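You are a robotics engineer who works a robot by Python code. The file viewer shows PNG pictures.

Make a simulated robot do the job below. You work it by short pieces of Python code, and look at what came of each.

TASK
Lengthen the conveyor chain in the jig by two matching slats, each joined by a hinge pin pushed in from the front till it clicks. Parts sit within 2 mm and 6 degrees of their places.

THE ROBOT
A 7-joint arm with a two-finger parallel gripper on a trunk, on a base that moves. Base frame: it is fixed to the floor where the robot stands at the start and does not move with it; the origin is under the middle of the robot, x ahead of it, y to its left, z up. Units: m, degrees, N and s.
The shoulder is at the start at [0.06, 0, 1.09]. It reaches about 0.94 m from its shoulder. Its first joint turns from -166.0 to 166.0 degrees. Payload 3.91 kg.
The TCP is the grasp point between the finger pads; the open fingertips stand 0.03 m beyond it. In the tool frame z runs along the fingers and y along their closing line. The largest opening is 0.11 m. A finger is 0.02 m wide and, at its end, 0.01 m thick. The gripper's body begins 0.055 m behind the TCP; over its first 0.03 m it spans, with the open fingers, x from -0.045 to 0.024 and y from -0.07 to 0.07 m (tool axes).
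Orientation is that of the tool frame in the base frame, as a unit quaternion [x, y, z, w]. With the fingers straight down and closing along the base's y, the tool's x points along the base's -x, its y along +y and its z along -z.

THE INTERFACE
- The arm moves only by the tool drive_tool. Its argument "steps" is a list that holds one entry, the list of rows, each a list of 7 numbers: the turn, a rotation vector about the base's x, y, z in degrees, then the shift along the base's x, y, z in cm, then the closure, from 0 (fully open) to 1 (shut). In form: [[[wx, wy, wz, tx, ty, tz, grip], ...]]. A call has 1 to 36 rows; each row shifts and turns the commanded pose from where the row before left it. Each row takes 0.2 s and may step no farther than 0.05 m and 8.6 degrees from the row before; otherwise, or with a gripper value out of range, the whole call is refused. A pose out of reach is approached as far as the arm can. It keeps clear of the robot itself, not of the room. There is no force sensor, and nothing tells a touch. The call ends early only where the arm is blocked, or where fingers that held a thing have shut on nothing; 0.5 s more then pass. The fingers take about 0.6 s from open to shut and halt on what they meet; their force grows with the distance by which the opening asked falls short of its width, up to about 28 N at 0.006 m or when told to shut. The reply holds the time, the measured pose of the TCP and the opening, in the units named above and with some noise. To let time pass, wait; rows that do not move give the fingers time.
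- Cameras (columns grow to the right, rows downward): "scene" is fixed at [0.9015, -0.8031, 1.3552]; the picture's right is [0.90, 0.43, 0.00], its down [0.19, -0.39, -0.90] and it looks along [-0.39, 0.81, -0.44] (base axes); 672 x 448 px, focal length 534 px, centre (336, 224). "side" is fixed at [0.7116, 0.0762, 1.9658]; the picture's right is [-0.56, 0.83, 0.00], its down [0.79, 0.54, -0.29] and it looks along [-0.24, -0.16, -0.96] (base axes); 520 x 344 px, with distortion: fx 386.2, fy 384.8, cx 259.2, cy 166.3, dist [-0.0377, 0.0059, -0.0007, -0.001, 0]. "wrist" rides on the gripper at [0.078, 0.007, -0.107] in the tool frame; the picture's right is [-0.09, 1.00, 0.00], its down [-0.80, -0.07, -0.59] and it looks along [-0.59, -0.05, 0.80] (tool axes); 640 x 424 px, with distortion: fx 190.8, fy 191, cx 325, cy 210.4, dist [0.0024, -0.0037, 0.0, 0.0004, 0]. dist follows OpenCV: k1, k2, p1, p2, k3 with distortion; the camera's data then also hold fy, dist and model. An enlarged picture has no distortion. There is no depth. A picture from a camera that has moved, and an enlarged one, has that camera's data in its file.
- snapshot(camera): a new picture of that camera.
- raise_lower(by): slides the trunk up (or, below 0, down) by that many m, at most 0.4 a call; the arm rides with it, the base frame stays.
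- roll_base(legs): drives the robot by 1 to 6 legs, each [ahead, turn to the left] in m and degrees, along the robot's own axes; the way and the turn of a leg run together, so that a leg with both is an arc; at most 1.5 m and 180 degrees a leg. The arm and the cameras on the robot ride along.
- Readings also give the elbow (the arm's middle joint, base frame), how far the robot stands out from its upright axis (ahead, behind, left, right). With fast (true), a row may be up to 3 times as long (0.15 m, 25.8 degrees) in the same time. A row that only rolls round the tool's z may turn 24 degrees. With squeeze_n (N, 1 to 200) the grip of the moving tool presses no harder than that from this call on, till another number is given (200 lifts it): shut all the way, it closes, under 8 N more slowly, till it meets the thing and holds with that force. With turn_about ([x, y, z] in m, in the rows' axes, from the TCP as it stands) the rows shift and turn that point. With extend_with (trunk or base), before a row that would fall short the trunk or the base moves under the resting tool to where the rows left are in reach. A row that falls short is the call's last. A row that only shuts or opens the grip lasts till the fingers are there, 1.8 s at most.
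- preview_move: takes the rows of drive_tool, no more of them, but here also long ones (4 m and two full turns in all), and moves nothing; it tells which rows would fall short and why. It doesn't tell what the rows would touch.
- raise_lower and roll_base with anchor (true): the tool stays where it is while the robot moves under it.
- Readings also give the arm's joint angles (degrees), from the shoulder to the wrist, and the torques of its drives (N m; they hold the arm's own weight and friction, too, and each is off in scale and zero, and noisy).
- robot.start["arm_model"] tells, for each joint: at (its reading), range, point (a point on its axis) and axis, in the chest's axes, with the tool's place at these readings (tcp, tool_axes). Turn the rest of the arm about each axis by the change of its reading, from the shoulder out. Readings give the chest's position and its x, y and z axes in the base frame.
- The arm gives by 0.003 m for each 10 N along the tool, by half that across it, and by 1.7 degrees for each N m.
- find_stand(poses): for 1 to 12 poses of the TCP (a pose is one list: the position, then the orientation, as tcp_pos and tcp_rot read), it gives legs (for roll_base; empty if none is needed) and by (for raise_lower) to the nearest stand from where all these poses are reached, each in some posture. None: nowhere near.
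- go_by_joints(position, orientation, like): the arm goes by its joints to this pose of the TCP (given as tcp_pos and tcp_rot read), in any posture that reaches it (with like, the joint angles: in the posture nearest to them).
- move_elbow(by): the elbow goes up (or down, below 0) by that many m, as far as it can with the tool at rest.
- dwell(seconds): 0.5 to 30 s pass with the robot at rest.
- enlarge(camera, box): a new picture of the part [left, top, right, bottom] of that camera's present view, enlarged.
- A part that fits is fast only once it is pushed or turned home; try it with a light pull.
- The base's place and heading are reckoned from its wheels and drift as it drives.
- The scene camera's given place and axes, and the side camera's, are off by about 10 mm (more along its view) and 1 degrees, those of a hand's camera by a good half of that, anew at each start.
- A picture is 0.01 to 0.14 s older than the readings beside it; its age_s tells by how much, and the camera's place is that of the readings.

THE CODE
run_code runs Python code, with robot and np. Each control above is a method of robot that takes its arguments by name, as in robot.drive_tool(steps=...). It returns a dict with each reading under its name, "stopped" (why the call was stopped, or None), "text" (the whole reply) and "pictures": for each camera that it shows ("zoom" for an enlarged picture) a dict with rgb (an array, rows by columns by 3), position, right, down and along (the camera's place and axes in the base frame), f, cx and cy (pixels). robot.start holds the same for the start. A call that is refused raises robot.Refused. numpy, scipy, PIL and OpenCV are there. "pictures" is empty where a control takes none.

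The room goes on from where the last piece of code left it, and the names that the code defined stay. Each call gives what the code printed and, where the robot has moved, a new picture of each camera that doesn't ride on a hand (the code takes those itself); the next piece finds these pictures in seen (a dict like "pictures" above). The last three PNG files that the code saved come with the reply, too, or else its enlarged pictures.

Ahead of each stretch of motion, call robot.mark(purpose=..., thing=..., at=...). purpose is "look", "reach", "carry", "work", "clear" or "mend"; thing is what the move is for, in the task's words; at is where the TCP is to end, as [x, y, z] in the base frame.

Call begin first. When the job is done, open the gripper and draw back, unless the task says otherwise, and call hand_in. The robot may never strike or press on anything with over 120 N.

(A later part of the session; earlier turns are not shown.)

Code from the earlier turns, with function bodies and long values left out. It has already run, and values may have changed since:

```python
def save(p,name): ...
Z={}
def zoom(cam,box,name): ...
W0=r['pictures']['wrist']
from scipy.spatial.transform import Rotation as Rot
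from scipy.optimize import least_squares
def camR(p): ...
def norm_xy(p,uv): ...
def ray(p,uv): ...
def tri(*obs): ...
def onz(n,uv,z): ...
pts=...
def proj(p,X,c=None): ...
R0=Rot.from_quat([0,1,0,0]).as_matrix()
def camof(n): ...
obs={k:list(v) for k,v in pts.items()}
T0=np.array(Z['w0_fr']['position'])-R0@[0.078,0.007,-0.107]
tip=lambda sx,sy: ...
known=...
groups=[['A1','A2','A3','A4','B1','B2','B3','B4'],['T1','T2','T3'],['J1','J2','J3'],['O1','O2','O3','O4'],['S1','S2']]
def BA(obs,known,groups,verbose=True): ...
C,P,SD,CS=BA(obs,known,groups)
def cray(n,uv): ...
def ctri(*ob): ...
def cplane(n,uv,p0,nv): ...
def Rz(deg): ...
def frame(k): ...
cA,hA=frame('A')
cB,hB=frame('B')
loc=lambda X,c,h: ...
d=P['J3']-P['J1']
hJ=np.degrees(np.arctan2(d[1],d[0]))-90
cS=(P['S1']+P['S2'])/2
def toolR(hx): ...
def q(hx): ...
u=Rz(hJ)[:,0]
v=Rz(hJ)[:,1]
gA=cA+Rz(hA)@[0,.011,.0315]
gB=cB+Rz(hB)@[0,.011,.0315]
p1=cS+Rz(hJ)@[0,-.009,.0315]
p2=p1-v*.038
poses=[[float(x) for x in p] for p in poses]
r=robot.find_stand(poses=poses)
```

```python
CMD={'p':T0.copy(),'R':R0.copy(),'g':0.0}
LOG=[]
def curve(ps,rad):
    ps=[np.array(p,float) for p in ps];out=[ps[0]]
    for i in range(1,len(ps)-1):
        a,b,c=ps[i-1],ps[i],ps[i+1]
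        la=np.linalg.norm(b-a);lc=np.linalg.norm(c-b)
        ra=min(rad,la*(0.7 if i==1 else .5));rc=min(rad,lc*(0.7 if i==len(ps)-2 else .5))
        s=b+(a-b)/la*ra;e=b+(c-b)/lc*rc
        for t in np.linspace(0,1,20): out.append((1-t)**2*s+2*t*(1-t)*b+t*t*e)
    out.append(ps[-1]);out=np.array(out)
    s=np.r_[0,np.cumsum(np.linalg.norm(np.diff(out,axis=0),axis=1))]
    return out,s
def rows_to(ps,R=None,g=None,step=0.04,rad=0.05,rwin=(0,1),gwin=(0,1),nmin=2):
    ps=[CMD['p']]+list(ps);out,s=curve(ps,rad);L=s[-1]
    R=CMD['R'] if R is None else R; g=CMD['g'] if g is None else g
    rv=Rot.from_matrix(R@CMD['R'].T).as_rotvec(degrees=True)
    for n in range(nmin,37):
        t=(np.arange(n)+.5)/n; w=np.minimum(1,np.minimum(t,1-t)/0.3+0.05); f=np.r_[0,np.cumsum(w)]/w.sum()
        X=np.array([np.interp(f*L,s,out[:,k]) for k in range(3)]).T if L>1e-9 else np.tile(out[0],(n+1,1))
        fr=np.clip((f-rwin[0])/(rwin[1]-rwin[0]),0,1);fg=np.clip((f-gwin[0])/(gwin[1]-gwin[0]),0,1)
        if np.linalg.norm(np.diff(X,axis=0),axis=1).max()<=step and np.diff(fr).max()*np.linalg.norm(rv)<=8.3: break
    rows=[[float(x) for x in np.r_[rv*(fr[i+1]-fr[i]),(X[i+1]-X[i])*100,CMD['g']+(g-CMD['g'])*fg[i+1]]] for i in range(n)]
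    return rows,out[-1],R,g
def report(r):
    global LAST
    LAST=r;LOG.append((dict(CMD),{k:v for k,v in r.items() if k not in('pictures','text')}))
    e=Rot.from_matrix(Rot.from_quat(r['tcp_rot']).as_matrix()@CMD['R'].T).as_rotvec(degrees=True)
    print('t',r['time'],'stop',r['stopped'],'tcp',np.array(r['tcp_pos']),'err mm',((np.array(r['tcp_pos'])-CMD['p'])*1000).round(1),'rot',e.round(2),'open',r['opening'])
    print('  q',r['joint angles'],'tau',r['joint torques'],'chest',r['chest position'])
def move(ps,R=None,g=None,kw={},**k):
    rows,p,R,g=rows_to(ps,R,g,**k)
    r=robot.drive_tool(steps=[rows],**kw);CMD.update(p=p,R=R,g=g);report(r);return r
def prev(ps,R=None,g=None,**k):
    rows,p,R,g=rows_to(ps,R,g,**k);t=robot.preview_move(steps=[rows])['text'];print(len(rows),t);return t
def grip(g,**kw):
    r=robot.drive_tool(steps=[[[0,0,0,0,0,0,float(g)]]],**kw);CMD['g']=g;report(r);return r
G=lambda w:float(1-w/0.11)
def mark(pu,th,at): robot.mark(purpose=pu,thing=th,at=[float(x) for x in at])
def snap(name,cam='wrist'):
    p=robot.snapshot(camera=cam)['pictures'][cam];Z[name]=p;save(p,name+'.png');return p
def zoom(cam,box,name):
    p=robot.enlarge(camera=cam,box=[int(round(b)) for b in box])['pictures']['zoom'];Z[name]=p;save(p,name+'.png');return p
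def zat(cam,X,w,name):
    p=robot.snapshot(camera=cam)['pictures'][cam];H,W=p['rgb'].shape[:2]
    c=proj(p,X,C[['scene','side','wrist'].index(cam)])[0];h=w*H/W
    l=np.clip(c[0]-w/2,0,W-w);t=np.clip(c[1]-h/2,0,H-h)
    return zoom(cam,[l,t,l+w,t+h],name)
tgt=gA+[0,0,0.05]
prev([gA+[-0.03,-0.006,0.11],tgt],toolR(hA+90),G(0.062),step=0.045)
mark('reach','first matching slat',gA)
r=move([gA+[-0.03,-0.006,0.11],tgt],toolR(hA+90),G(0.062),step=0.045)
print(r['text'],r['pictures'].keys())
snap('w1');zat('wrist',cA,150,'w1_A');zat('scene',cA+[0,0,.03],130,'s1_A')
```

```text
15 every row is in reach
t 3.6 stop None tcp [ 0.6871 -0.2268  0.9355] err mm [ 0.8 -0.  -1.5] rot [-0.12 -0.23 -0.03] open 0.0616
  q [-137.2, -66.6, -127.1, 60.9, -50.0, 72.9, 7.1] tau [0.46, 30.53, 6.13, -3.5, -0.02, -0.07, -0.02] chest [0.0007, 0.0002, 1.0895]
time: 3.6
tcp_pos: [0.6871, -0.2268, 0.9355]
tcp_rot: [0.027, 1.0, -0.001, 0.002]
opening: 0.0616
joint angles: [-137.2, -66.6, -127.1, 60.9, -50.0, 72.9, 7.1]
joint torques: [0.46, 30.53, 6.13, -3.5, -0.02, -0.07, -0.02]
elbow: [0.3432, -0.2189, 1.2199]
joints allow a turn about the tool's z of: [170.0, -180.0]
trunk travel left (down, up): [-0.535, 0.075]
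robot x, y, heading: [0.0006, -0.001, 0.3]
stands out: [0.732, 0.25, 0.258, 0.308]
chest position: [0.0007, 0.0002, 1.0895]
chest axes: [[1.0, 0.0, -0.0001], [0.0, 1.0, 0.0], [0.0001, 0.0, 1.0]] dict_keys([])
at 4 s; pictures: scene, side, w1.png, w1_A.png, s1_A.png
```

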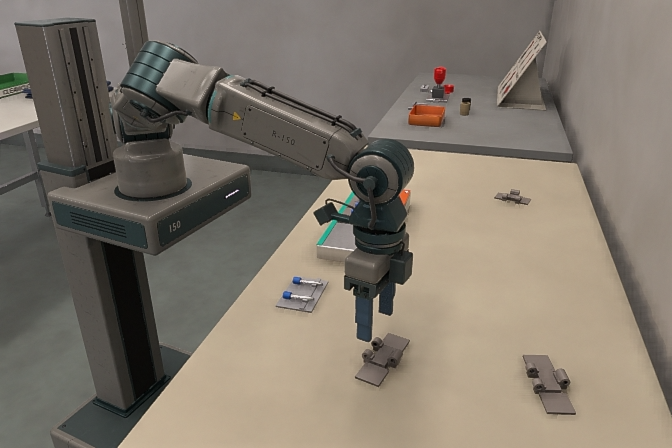

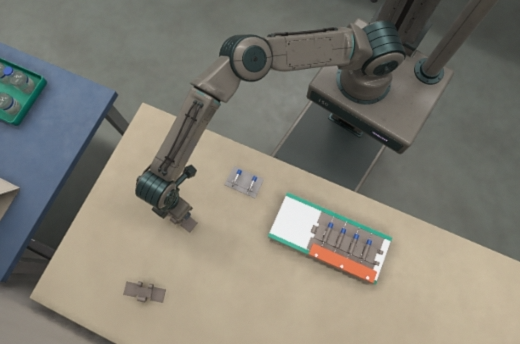

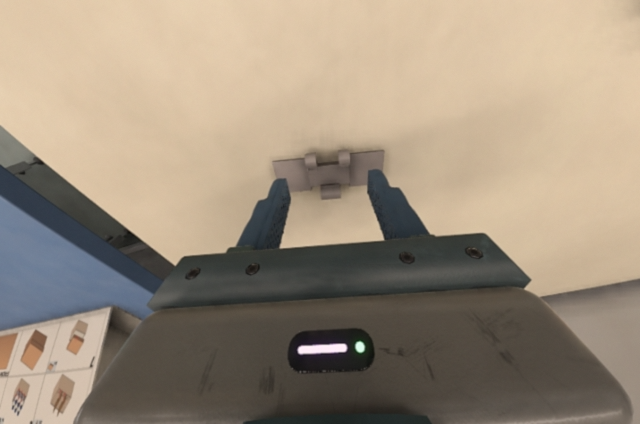

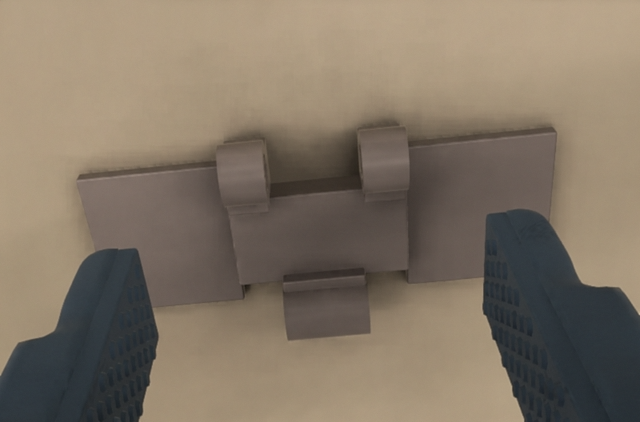

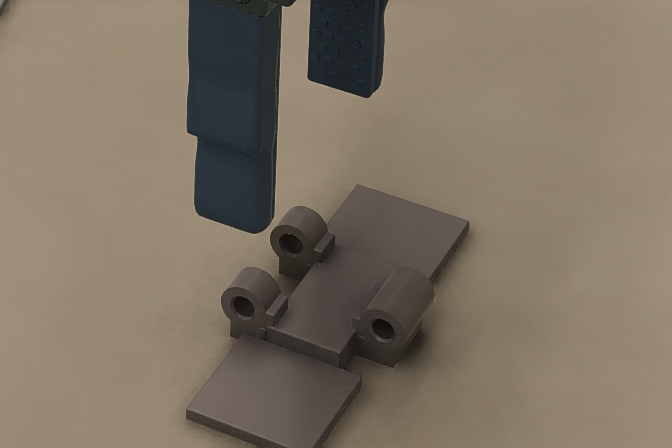

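```python
RCT=R0.T@camR(Z['w0'])   # camera axes in tool frame
def toolpose(n):
    p=Z[n];R=camR(p)@RCT.T;return np.array(p['position'])-R@[0.078,0.007,-0.107],R
T1,R1=toolpose('w1_A');print(T1,CMD['p'],Rot.from_matrix(R1@CMD['R'].T).as_rotvec(degrees=True))
tip1=lambda sx,sy:T1+R1@[sx*.01,sy*.0309,.03]
known+=[('w1_A',(486,214),tip1(1,1)),('w1_A',(483,311),tip1(-1,1)),('w1_A',(137,248),tip1(1,-1)),('w1_A',(159,340),tip1(-1,-1)),('s1_A',(307,80),tip1(1,1)),('s1_A',(370,98),tip1(-1,1))]
obs['A1'].append(('w1_A',(78,180)));obs['A4'].append(('w1_A',(556,132)))
obs['Aw']=[('A_sc',(378,316)),('A_si',(196,174)),('w1_A',(243,298))]
obs['Ab']=[('A_sc',(349,285)),('A_si',(204,162)),('w1_A',(240,284))]
C,P2,SD,CS=BA(obs,known,groups);P.update(P2)
print(C,CS)
for k in P2: print(k,P[k],SD[k])
cA,hA=frame('A');cB,hB=frame('B');print(cA,hA,cB,hB,np.linalg.norm(P['A1']-P['A4']))
```

```text
[ 0.6875 -0.2279  0.9359] [ 0.6863 -0.2268  0.937 ] [-0.1412 -0.0688 -0.0753]
kn w0_fr [-2.0114 -0.3974]
kn w0_fr [-3.4306  5.6944]
kn w0_fl [ 2.2434 -1.7003]
kn w0_fl [2.8413 2.1295]
kn g_sc2 [-7.1622 -0.4394]
kn g_sc2 [-2.9133  0.6989]
kn g_sc3 [ 7.9962 -2.3361]
kn g_si2 [3.0238 0.5693]
kn w1_A [-1.563  -0.7962]
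kn w1_A [-2.1565 -0.6155]
kn w1_A [ 0.5637 -1.8466]
kn w1_A [ 1.1749 -1.0855]
kn s1_A [-1.7159 -1.698 ]
kn s1_A [-1.5378  0.0745]
[[ 0.0052 -0.0063 -0.0241  0.0029 -0.0109 -0.0048]
 [ 0.0018 -0.0024 -0.0002 -0.004  -0.0129 -0.0015]
 [-0.0027  0.0006  0.0062 -0.0036  0.0014  0.0141]] [[0.0017 0.0013 0.0011 0.0015 0.002  0.0009]
 [0.0036 0.0042 0.0022 0.0037 0.0034 0.0013]
 [0.0003 0.0004 0.0005 0.002  0.0012 0.0017]]
A1 [ 0.6816 -0.2834  0.8528] [0.0004 0.0003 0.0007]
A2 [ 0.718  -0.2854  0.8528] [0.0005 0.0004 0.0007]
A3 [ 0.724  -0.1721  0.8528] [0.0005 0.0005 0.0007]
A4 [ 0.6878 -0.1704  0.8528] [0.0004 0.0004 0.0007]
B1 [ 0.9322 -0.2354  0.8528] [0.0007 0.0006 0.0007]
B2 [ 0.9656 -0.2201  0.8528] [0.0008 0.0007 0.0007]
B3 [ 0.9194 -0.1165  0.8528] [0.0008 0.0006 0.0007]
B4 [ 0.8859 -0.1314  0.8528] [0.0007 0.0006 0.0007]
T1 [ 0.4887 -0.1838  0.8525] [0.0004 0.0005 0.0007]
T2 [ 0.5518 -0.1723  0.8526] [0.0004 0.0005 0.0007]
T3 [ 0.5343 -0.0753  0.8526] [0.0005 0.0007 0.0007]
J1 [ 0.4725 -0.0046  0.8807] [0.0006 0.0009 0.0009]
J2 [0.6063 0.0207 0.8807] [0.0008 0.001  0.0009]
J3 [0.4157 0.3085 0.8807] [0.0009 0.0017 0.0009]
O1 [0.5541 0.1343 0.8899] [0.0008 0.0011 0.001 ]
O2 [0.585  0.1407 0.8899] [0.0008 0.0011 0.001 ]
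O3 [0.5517 0.3246 0.8899] [0.001  0.0016 0.001 ]
O4 [0.52   0.3171 0.8899] [0.001  0.0016 0.001 ]
S1 [0.4643 0.1057 0.8825] [0.0006 0.001  0.0009]
S2 [0.576  0.1263 0.8825] [0.0007 0.001  0.0009]
Aw [ 0.7198 -0.2505  0.8528] [0.0004 0.0003 0.0007]
Ab [ 0.7131 -0.2497  0.8575] [0.0004 0.0003 0.0007]
[ 0.7028 -0.2278  0.8528] 86.91227150862863 [ 0.9258 -0.1759  0.8528] 114.02474549898807 0.11311930795370653
at 4 s; pictures: none, as the robot has not moved
```

```python
off=np.array([.001,-.0005,-.0013])
gA=cA+Rz(hA)@[0,.011,.0318]
mark('reach','first matching slat',gA)
r=move([gA-off],step=0.02)
zat('wrist',cA,190,'w2_A');zat('scene',cA+[0,0,.005],100,'s2_A')
T2,R2=toolpose('w2_A');print((T2-CMD['p'])*1000)
```

```text
t 4.9 stop None tcp [ 0.6895 -0.2262  0.8869] err mm [-1.3  0.5  1. ] rot [-0.12 -0.23 -0.03] open 0.0616
  q [-138.0, -70.8, -128.5, 60.6, -52.3, 69.3, 7.9] tau [-0.31, 30.53, 6.08, -3.4, -0.05, -0.08, 0.05] chest [0.0006, 0.0001, 1.0895]
[-1.2488  0.0073 -1.125 ]
at 5 s; pictures: scene, side, w2_A.png, s2_A.png
```

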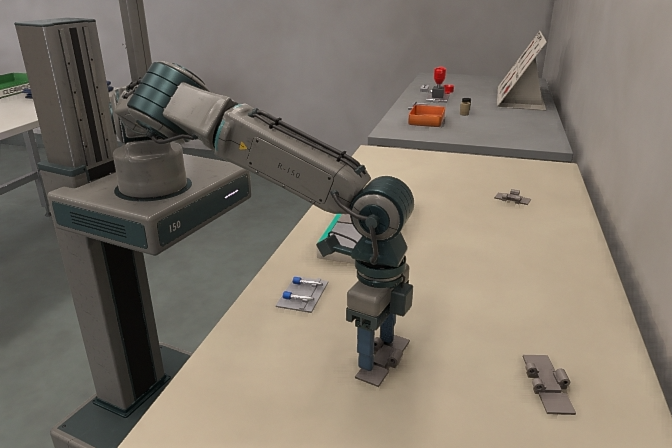

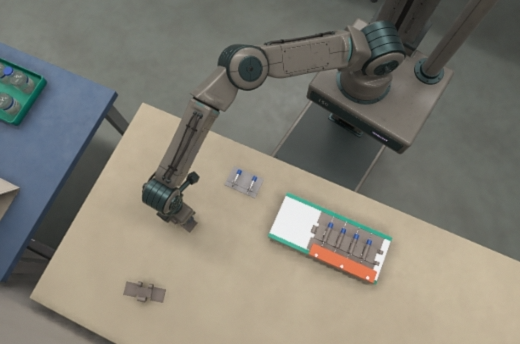

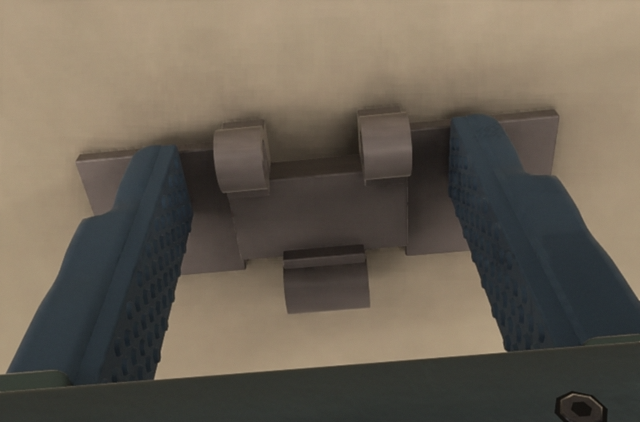

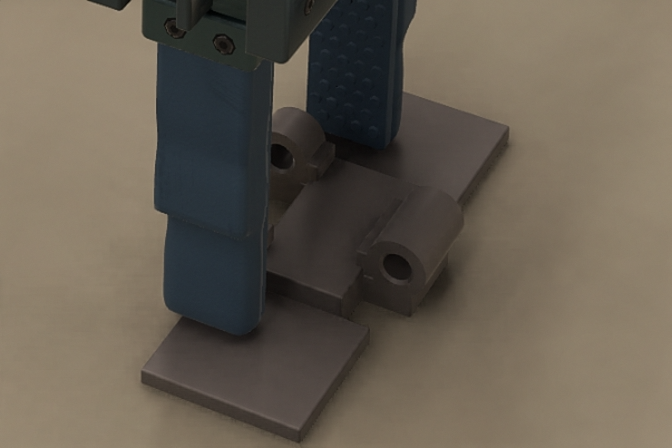

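```python
def setpose(n,T,R):
    p=Z[n];p.setdefault('raw',(p['position'].copy(),camR(p)));Rc=R@RCT
    p['position']=T+R@[0.078,0.007,-0.107];p['right'],p['down'],p['along']=Rc.T
_zoom=zoom;_snap=snap
def zoom(cam,box,name):
    p=_zoom(cam,box,name)
    if cam=='wrist': setpose(name,CMD['p'],CMD['R'])
    return p
def snap(name,cam='wrist'):
    p=_snap(name,cam)
    if cam=='wrist': setpose(name,CMD['p'],CMD['R'])
    return p
T1,R1=LOG[0][0]['p'],LOG[0][0]['R'];T2,R2=CMD['p'].copy(),CMD['R'].copy()
setpose('w1_A',T1,R1);setpose('w2_A',T2,R2)
tip2=lambda sx,sy:T2+R2@[sx*.01,sy*.0309,.03]
known=known[:8]+[('w1_A',(486,214),tip1(1,1)),('w1_A',(483,311),tip1(-1,1)),('w1_A',(137,248),tip1(1,-1)),('w1_A',(159,340),tip1(-1,-1)),('s1_A',(307,80),tip1(1,1)),('s1_A',(370,98),tip1(-1,1)),('s2_A',(385,152),tip2(-1,1))]
obs['A1'].append(('w2_A',(77,161)));obs['A4'].append(('w2_A',(559,115)));obs['Aw'].append(('w2_A',(244,268)))
C,P2,SD,CS=BA(obs,known,groups);P.update(P2)
print(C)
cA,hA=frame('A');cB,hB=frame('B');print(cA,hA,cB,hB,np.linalg.norm(P['A1']-P['A4']))
print('tip in slat frame',loc(T2-[0,0,.03],cA,hA))
```

```text
A4 w1_A [-2.3784  1.4831]
A4 w2_A [ 2.9269 -0.9158]
kn w0_fr [-2.3461  1.1981]
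kn w0_fr [-4.2006  6.8335]
kn w0_fl [ 3.0735 -3.0435]
kn w0_fl [3.2351 0.5891]
kn g_sc2 [-5.9258 -0.6774]
kn g_sc2 [-1.8555  0.6483]
kn g_sc3 [ 5.3524 -2.0802]
kn g_si2 [ 4.152  -0.0747]
kn w1_A [-1.5877 -0.1403]
kn w1_A [-2.493  -0.2393]
kn w1_A [ 1.0005 -2.3574]
kn w1_A [ 1.2996 -1.7731]
kn s1_A [-2.27   -4.4593]
kn s1_A [-2.0308 -2.5275]
kn s2_A [1.463  3.2429]
[[ 0.007  -0.0072 -0.0217  0.0026 -0.0138 -0.0062]
 [ 0.0044 -0.0026  0.0025 -0.0035 -0.0151 -0.0045]
 [-0.0027  0.0004  0.0059 -0.0056  0.0018  0.0111]]
[ 0.7019 -0.2269  0.8535] 87.12300621544432 [ 0.9242 -0.1743  0.8535] 114.22094427488187 0.11284020625672674
tip in slat frame [-0.4 11.1  2.4]
at 5 s; pictures: none, as the robot has not moved
```

```python
r=robot.drive_tool(steps=[[[0,0,0,0,0,-0.1,G(0.05)],[0,0,0,0,0,0,G(0.033)]]]);CMD['p']=CMD['p']+[0,0,-.001];CMD['g']=G(0.033);report(r)
zat('wrist',cA,190,'w3_A');zat('scene',cA+[0,0,.005],100,'s3_A');zat('wrist',cA+[0,0,.005],106,'w3_Ak')
```

```text
t 5.6 stop None tcp [ 0.689  -0.2264  0.8865] err mm [-1.8  0.3  1.6] rot [-0.12 -0.23 -0.03] open 0.0418
  q [-137.9, -70.8, -128.5, 60.8, -52.3, 69.2, 8.0] tau [0.21, 30.56, 5.62, -3.5, -0.05, 0.0, 0.02] chest [0.0007, 0.0002, 1.0895]
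at 6 s; pictures: scene, side, w3_A.png, s3_A.png, w3_Ak.png
```

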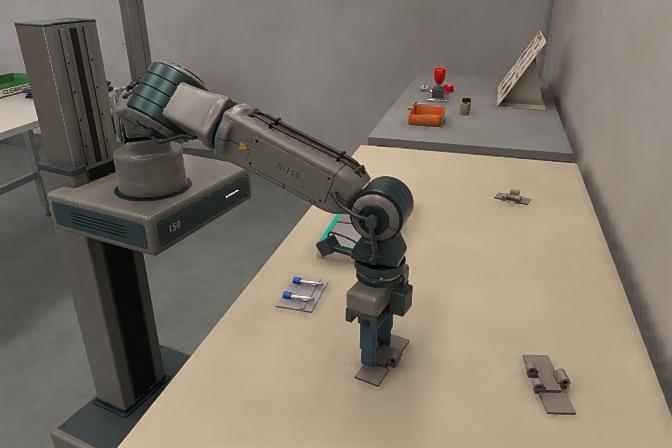

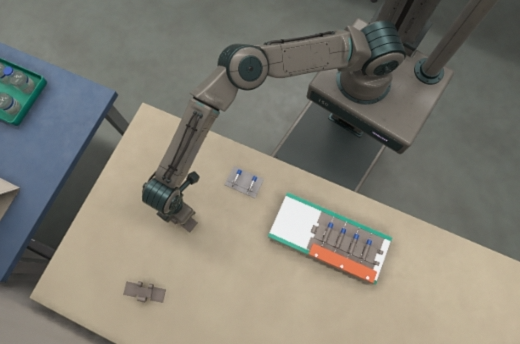

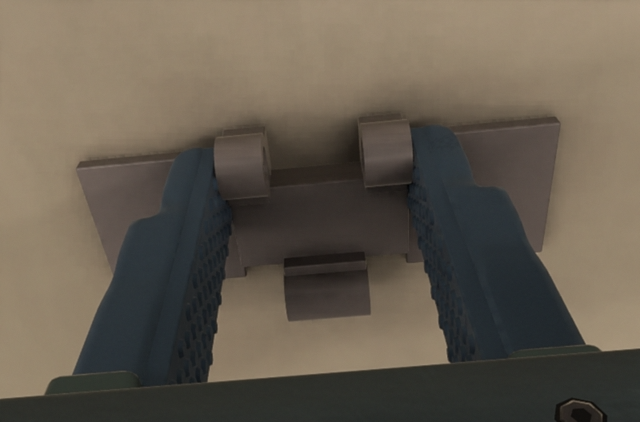

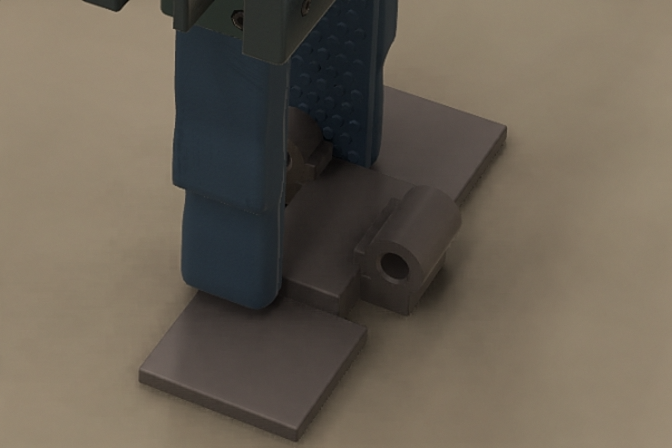

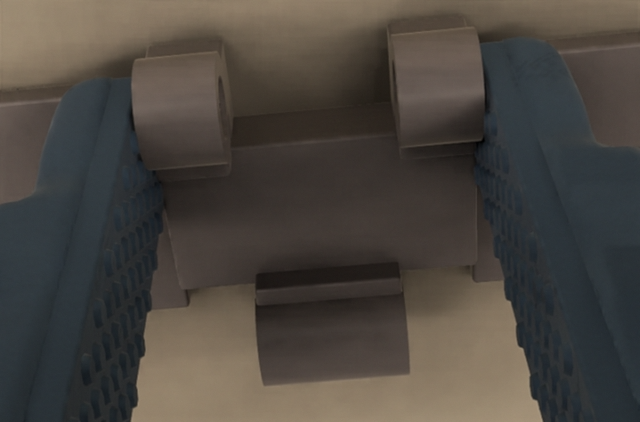

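```python
d=P['J3']-P['J1'];hJ=np.degrees(np.arctan2(d[1],d[0]))-90;u=Rz(hJ)[:,0];v=Rz(hJ)[:,1];cS=(P['S1']+P['S2'])/2;print(hJ,cS)
up=np.array([0,0,1.])
TG_A,RG_A=CMD['p'].copy(),CMD['R'].copy()
p1=cS-v*0.0087+up*0.0314
hov=p1-v*0.025+up*0.012
path=[CMD['p']+up*0.085,hov+up*0.05-v*0.01,hov]
prev(path,toolR(hJ+90),rwin=(.08,.85))
mark('carry','first matching slat',p1)
r=move(path,toolR(hJ+90),rwin=(.08,.85))
snap('w4');zat('wrist',cS,200,'w4_S');zat('scene',cS,110,'s4_S')
```

```text
10.458234920292583 [0.5186 0.1154 0.8831]
17 every row is in reach
t 9.4 stop None tcp [0.5232 0.0846 0.9273] err mm [-1.6  2.3  0.8] rot [-0.09  0.07  0.09] open 0.0418
  q [-147.5, -48.3, -121.7, 111.7, -53.4, 52.5, 133.4] tau [0.28, 20.34, 5.89, -2.95, -0.11, -0.1, -0.03] chest [0.0008, 0.0003, 1.0896]
at 9 s; pictures: scene, side, w4.png, w4_S.png, s4_S.png
```

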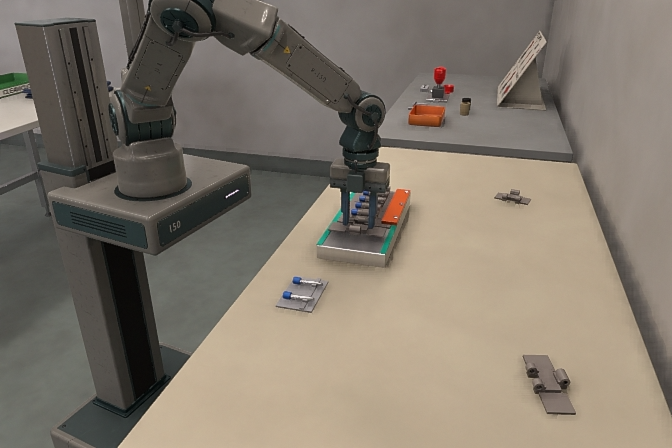

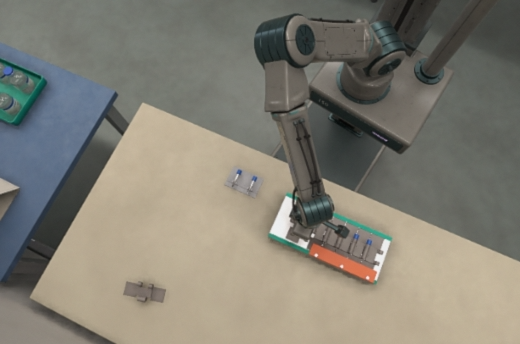

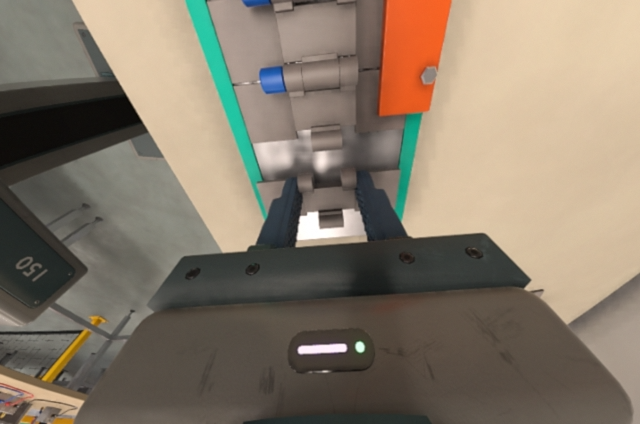

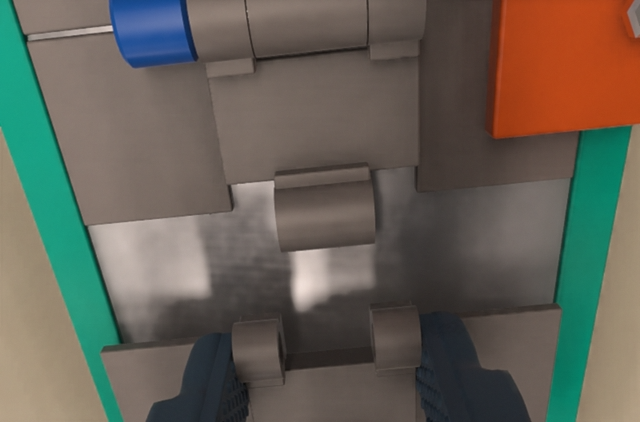

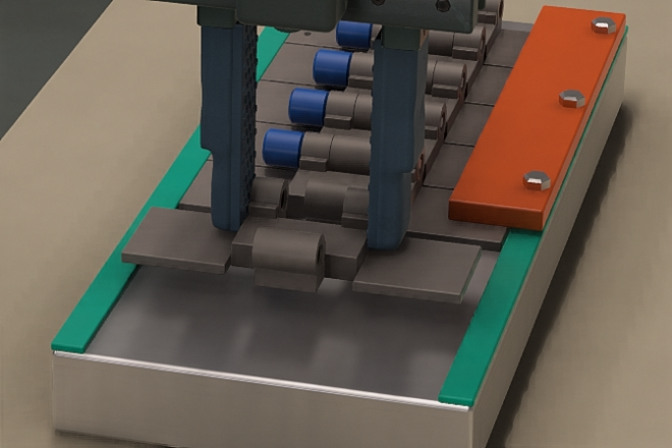

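```python
zoom('wrist',[235,122,341,192],'w4_L');zoom('wrist',[310,112,416,182],'w4_R');zoom('wrist',[235,122,425,248],'w4_A')
print((Z['w4_L']['raw'][0]-Z['w4_L']['position'])*1000)
```

```text
[-1.2817  2.0518 -0.6494]
at 9 s; pictures: w4_L.png, w4_R.png, w4_A.png
```

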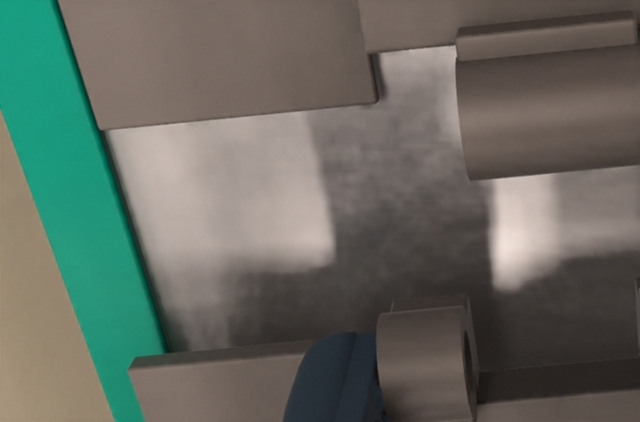

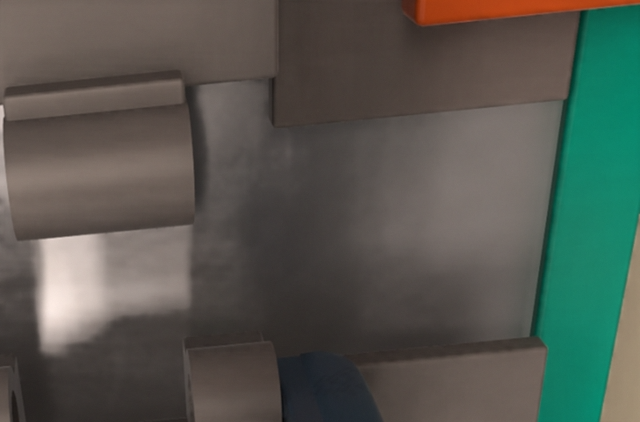

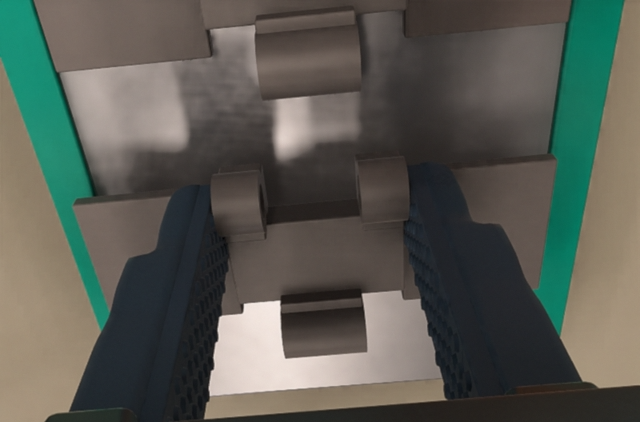

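```python
from scipy.optimize import brentq
def pair(a,b,L=0.1132):
    f=lambda z:np.linalg.norm(cplane(*a,[0,0,z],up)-cplane(*b,[0,0,z],up))-L
    z=brentq(f,0.7,Z[a[0]]['position'][2]-0.02);A=cplane(*a,[0,0,z],up);B=cplane(*b,[0,0,z],up);d=B-A
    return (A+B)/2,np.degrees(np.arctan2(d[1],d[0]))
mS,aS=pair(('w4_L',(101,130)),('w4_R',(568,98)))
mA,aA=pair(('w4_L',(129,370)),('w4_R',(547,346)))
print(mS,aS,mA,aA,'held rel',loc(mA,mS,aS))
for n,uv in [('w4_L',(377,102)),('w4_R',(274,126))]: print(loc(cplane(n,uv,mS,up),mS,aS))
for n,uv in [('w4_R',(16,240)),('w4_R',(192,224))]: print('kn',loc(cplane(n,uv,mS+up*.010,up),mS,aS))
for n,uv in [('w4_L',(379,313)),('w4_L',(464,307)),('w4_R',(187,349)),('w4_R',(273,342))]: print('held kn',loc(cplane(n,uv,mA+up*.0055,up),mS,aS))
print('w3',pair(('w3_A',(77,169)),('w3_A',(560,123))),TG_A)
for k,a,b in [('A1',('w4_L',(129,370)),('s4_S',(152,208))),('A4',('w4_R',(547,346)),('s4_S',(481,246))),('A3',('w4_A',(540,286)),('s4_S',(459,294))),('Aw',('w4_A',(243,313)),('s4_S',(225,265))),('S1',('w4_L',(101,130)),('end_sc',(69,197))),('S2',('w4_R',(568,98)),('end_sc',(560,256)))]:
    X,e=ctri(a,b);print(k,loc(X,mS,aS),e)
```

```text
[0.5208 0.116  0.8829] 10.349427669666913 [0.5237 0.0886 0.8937] 10.80079777576557 held rel [ -2.1 -27.5  10.8]
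[-21.7   0.1   0. ]
[21.4  0.2  0. ]
kn [-10.8  -7.3  10. ]
kn [10.3 -7.4 10. ]
held kn [-23.4 -20.4  16.3]
held kn [-12.9 -20.7  16.3]
held kn [  8.7 -20.4  16.3]
held kn [ 19.1 -20.5  16.3]
w3 (array([ 0.6847, -0.2263,  0.8519]), np.float64(87.20277927622116)) [ 0.6908 -0.2267  0.8849]
A1 [-59.9 -28.3  10.6] [1.0, 1.0]
A4 [ 53.2 -26.8  11.5] [0.96, 0.96]
A3 [ 53.5 -62.8  11.4] [1.39, 1.39]
Aw [-24.4 -64.2  11.2] [1.05, 1.05]
S1 [-58.   -0.3  -0.3] [1.17, 1.17]
S2 [55.3 -0.   0.7] [1.01, 1.01]
at 9 s; pictures: none, as the robot has not moved
```

```python
hJ=aS;u=Rz(hJ)[:,0];v=Rz(hJ)[:,1]
p1=CMD['p']+u*0.0021+v*0.026-up*0.0108
Rp=Rz(-0.45)@CMD['R']
mark('carry','first matching slat',p1)
r=move([p1-v*0.016+up*0.0025],Rp,step=0.008)
zoom('wrist',[235,142,341,212],'w5_L');zoom('wrist',[310,132,416,202],'w5_R');zat('scene',cS-v*.02,90,'s5_S')
```

```text
t 10.2 stop None tcp [0.5246 0.0928 0.92  ] err mm [-0.4  0.3  1.8] rot [-0.25  0.06  0.22] open 0.0418
  q [-148.5, -50.1, -121.3, 111.2, -55.5, 53.1, 136.1] tau [0.08, 20.8, 6.32, -2.94, 0.02, -0.11, -0.03] chest [0.0007, 0.0004, 1.0901]
at 10 s; pictures: scene, side, w5_L.png, w5_R.png, s5_S.png
```

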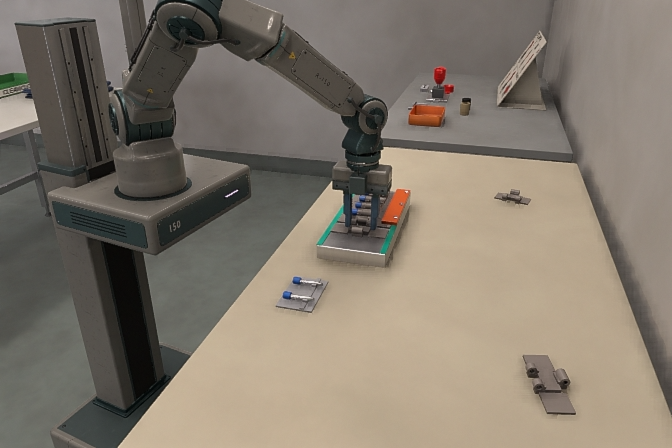

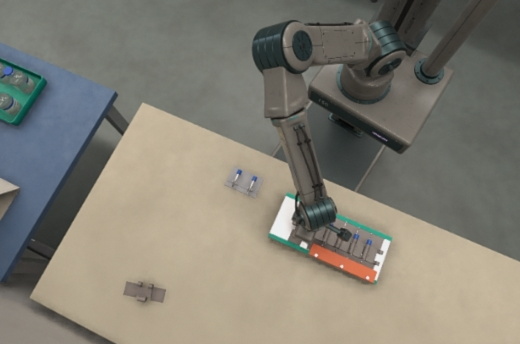

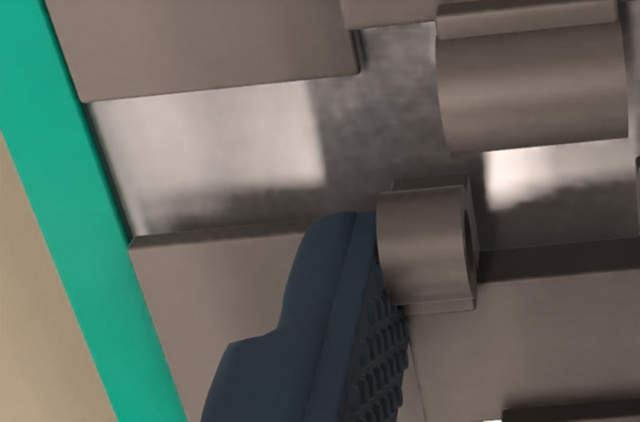

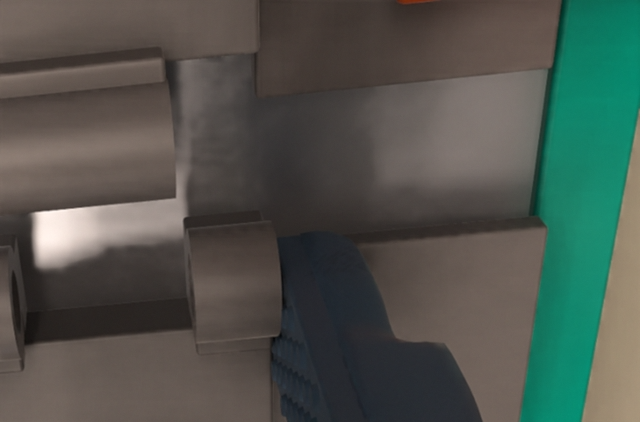

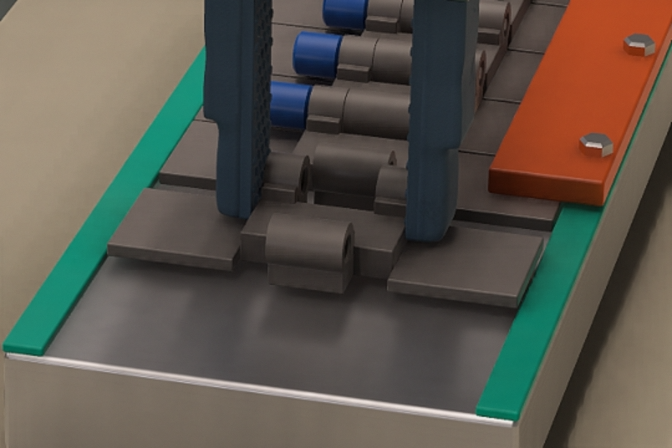

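```python
mS,aS=pair(('w5_L',(83,102)),('w5_R',(552,67)))
mA,aA=pair(('w5_L',(128,249)),('w5_R',(547,225)))
print(mS,aS,mA,aA,'held rel',loc(mA,mS,aS))
for n,uv in [('w5_L',(359,73)),('w5_R',(257,96))]: print(loc(cplane(n,uv,mS,up),mS,aS))
for n,uv in [('w5_L',(449,150)),('w5_R',(175,197))]: print('kn',loc(cplane(n,uv,mS+up*.012,up),mS,aS))
for n,uv in [('w5_L',(378,193)),('w5_L',(463,186)),('w5_R',(187,229)),('w5_R',(273,221))]: print('held kn',loc(cplane(n,uv,mA+up*.0055,up),mS,aS))
for k,a,b in [('A1',('w5_L',(128,249)),('s5_S',(146,187))),('A4',('w5_R',(547,225)),('s5_S',(543,237))),('S1',('w5_L',(83,102)),('s5_S',(160,172))),('S2',('w5_R',(552,67)),('s5_S',(552,219)))]:
    X,e=ctri(a,b);print(k,loc(X,mS,aS),e)
```

```text
[0.5198 0.1173 0.8818] 10.325868300942668 [0.5239 0.0989 0.8855] 10.371537669580135 held rel [  0.7 -18.8   3.7]
[-21.6   0.1   0. ]
[21.4  0.2  0. ]
kn [-10.7  -5.9  12. ]
kn [10.3 -6.5 12. ]
held kn [-20.5 -11.8   9.2]
held kn [-10.  -12.    9.2]
held kn [ 11.7 -11.9   9.2]
held kn [ 22.1 -12.    9.2]
A1 [-56.6 -18.8   4.3] [0.9, 0.9]
A4 [ 56.3 -18.5   4.5] [0.71, 0.71]
S1 [-57.7  -0.1   0.2] [1.07, 1.07]
S2 [55.4  0.2  1.1] [0.77, 0.77]
at 10 s; pictures: none, as the robot has not moved
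```

```python
b=CMD['p'].copy()
r=move([b-u*0.0008+v*0.002-up*0.002,b-u*0.0008+v*0.0055-up*0.0027],step=0.003,rad=0.001)
zoom('wrist',[235,142,341,212],'w6_L');zoom('wrist',[310,132,416,202],'w6_R');zat('scene',cS-v*.02,90,'s6_S')
```

```text
t 11.0 stop None tcp [0.5239 0.0972 0.9155] err mm [ 0.6 -0.6 -0. ] rot [-0.24 -0.1   0.06] open 0.0418
  q [-149.3, -50.3, -121.6, 111.5, -55.9, 52.6, 137.1] tau [-0.27, 21.3, 6.0, -2.71, 0.05, -0.01, 0.01] chest [0.0007, 0.0004, 1.0901]
at 11 s; pictures: scene, side, w6_L.png, w6_R.png, s6_S.png
```

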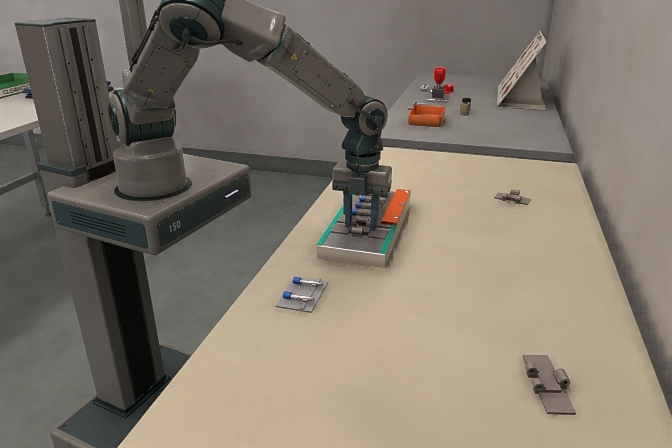

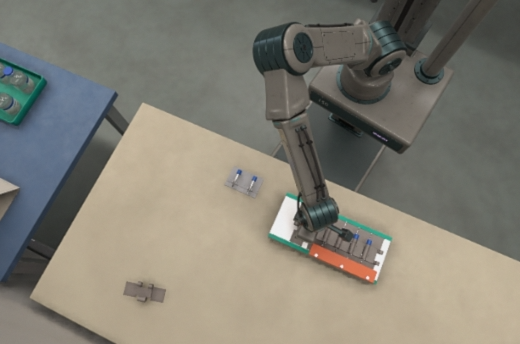

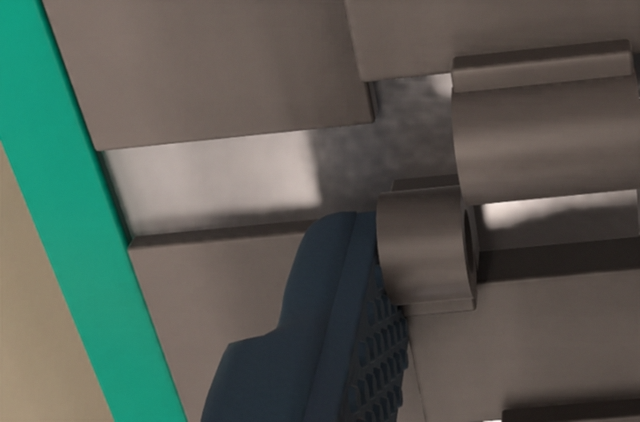

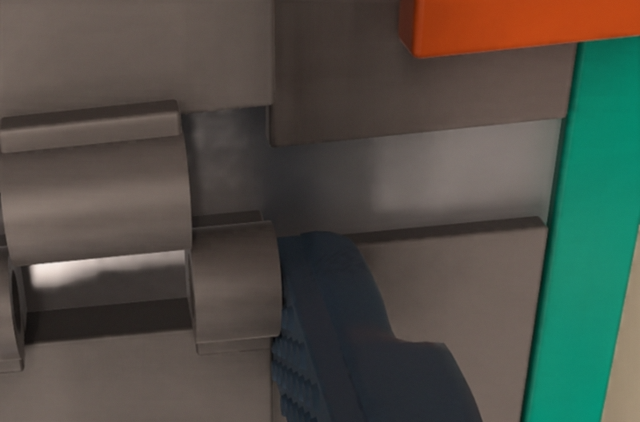

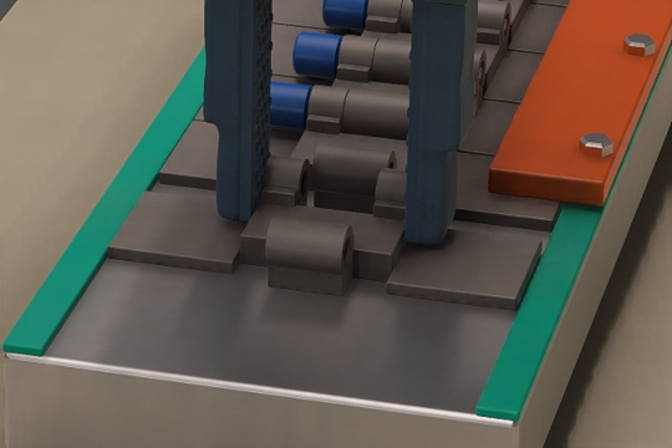

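```python
mS,aS=pair(('w6_L',(96,150)),('w6_R',(567,116)))
mA,aA=pair(('w6_L',(128,249)),('w6_R',(547,225)))
print(mS,aS,mA,aA,'held rel',loc(mA,mS,aS))
m4,a4=pair(('w4_L',(101,130)),('w4_R',(568,98)))
for uv in [(28,41),(28,34),(110,32),(110,25)]: print(loc(cplane('w4_S',uv,m4,up),m4,a4))
for n,uv in [('w6_L',(465,203)),('w6_R',(191,248))]: print('kn',loc(cplane(n,uv,mS+up*.012,up),mS,aS))
for n,uv in [('w6_L',(378,193)),('w6_L',(463,186)),('w6_R',(187,229)),('w6_R',(273,221))]: print('held kn',loc(cplane(n,uv,mA+up*.0055,up),mS,aS))
```

```text
[0.5201 0.118  0.8829] 10.390118116371625 [0.5221 0.1042 0.8828] 10.371537669580132 held rel [ -0.5 -14.   -0.1]
[-56.3  36.7   0. ]
[-55.9  37.8   0. ]
[-39.6  36.6   0. ]
[-39.2  37.7   0. ]
kn [-10.5  -6.2  12. ]
kn [10.5 -6.5 12. ]
held kn [-21.7  -7.    5.4]
held kn [-11.2  -7.1   5.4]
held kn [10.5 -7.1  5.4]
held kn [20.9 -7.2  5.4]
at 11 s; pictures: none, as the robot has not moved
```

```python
b=CMD['p'].copy()
r=move([b+u*0.0003+v*0.001,b+u*0.0003+v*0.0125],step=0.004,rad=0.001)
zoom('wrist',[235,142,341,212],'w7_L');zoom('wrist',[310,132,416,202],'w7_R');zat('scene',cS-v*.02,90,'s7_S')
```

```text
t 12.3 stop None tcp [0.5202 0.1099 0.916 ] err mm [-1.1 -0.2  0.5] rot [-0.24 -0.1   0.06] open 0.0418
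  q [-150.7, -50.3, -121.7, 111.4, -55.8, 52.6, 138.5] tau [0.0, 21.15, 6.01, -2.76, -0.02, 0.01, -0.02] chest [0.0007, 0.0003, 1.0901]
at 12 s; pictures: scene, side, w7_L.png, w7_R.png, s7_S.png
```

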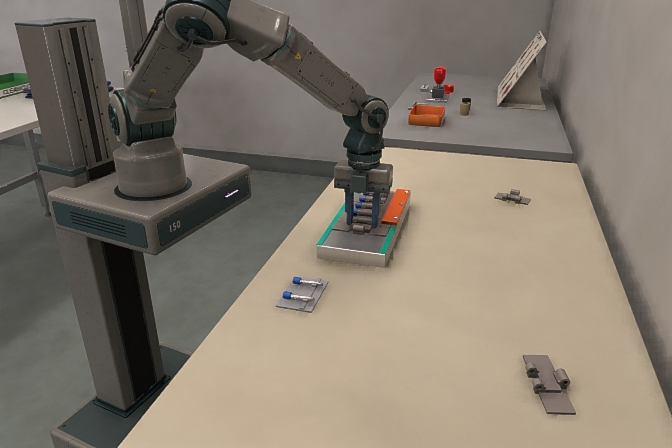

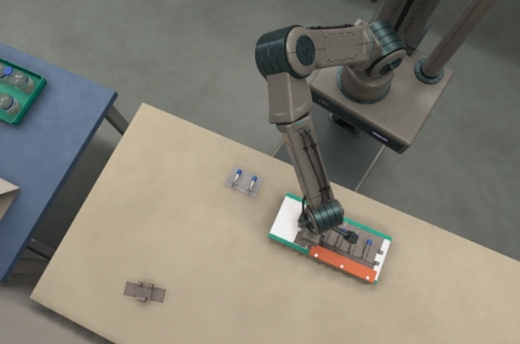

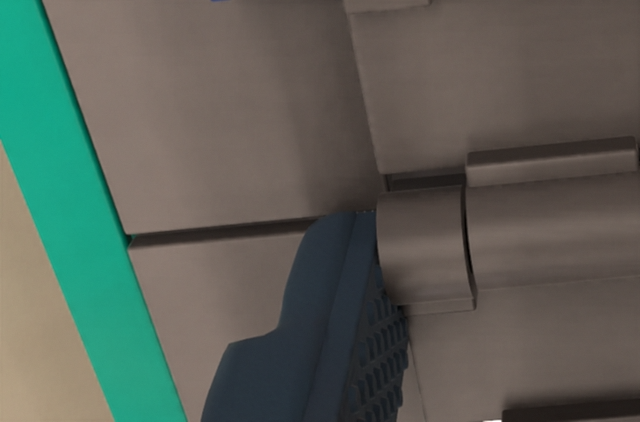

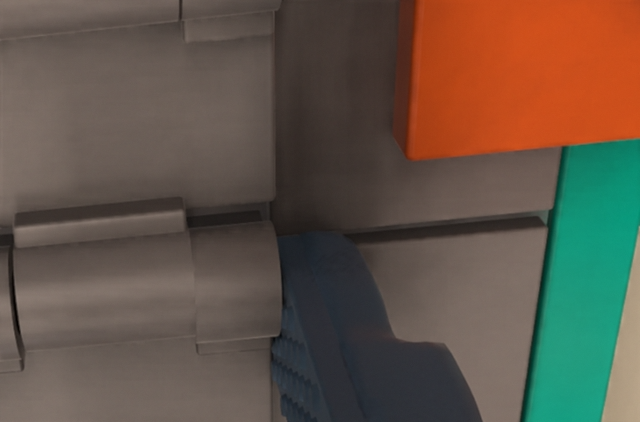

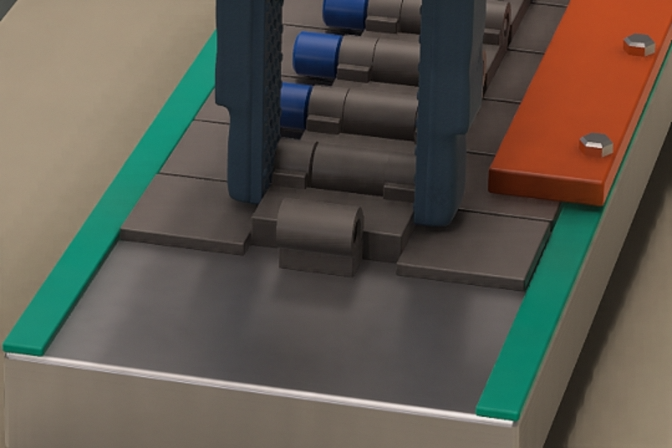

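```python
P1cmd=CMD['p'].copy();R1cmd=CMD['R'].copy()
for nm,o in {'h1':(('pin_sc',(204,249)),('pin_si',(222,107))),'t1':(('pin_sc',(405,279)),('pin_si',(178,203))),'h2':(('pin_sc',(277,139)),('pin_si',(323,152))),'t2':(('pin_sc',(469,167)),('pin_si',(281,248)))}.items():
    X,e=ctri(*o);P[nm]=X;print(nm,X,e)
d=P['t2']-P['h2'];hP=np.degrees(np.arctan2(d[1],d[0]));print(hP)
gP=P['h2']-Rz(hP)[:,0]*0.004+up*0.025
mark('clear','first matching slat',CMD['p']+up*0.04)
grip(G(0.052))
zoom('wrist',[275,137,381,207],'w8_K')
b=CMD['p'].copy()
path=[b+up*0.05,gP+up*0.075,gP+up*0.028]
prev(path,toolR(hP+180),G(0.032),rwin=(.1,.95),gwin=(.3,.7))
mark('reach','first hinge pin',gP)
r=move(path,toolR(hP+180),G(0.032),rwin=(.1,.95),gwin=(.3,.7))
zat('wrist',P['h2']+u*.015,130,'w9_P');zat('scene',P['h2']+u*.015+up*.01,90,'s9_P');zat('scene',cS-v*.02,90,'s9_S')
```

```text
h1 [ 0.496  -0.1578  0.8607] [0.02, 0.02]
t1 [ 0.5431 -0.1481  0.8606] [0.26, 0.26]
h2 [ 0.4872 -0.1088  0.8607] [0.18, 0.18]
t2 [ 0.5338 -0.0989  0.8602] [0.3, 0.3]
11.999680089986448
t 12.8 stop None tcp [0.5203 0.1099 0.9159] err mm [-1.  -0.2  0.4] rot [-0.24 -0.1   0.06] open 0.052
  q [-150.8, -50.3, -121.7, 111.4, -55.8, 52.6, 138.5] tau [0.06, 20.12, 6.22, -3.13, -0.01, 0.03, -0.05] chest [0.0007, 0.0003, 1.0901]
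18 every row is in reach
t 16.7 stop None tcp [ 0.4807 -0.11    0.9139] err mm [-2.6 -0.3  0.2] rot [0.11 0.01 0.17] open 0.0319
  q [-112.1, -61.8, -105.6, 119.0, -70.6, 64.0, 30.6] tau [0.0, 19.96, 8.04, -1.61, -0.11, -0.08, 0.0] chest [0.0007, 0.0002, 1.0902]
at 17 s; pictures: scene, side, w9_P.png, s9_P.png, s9_S.png
```

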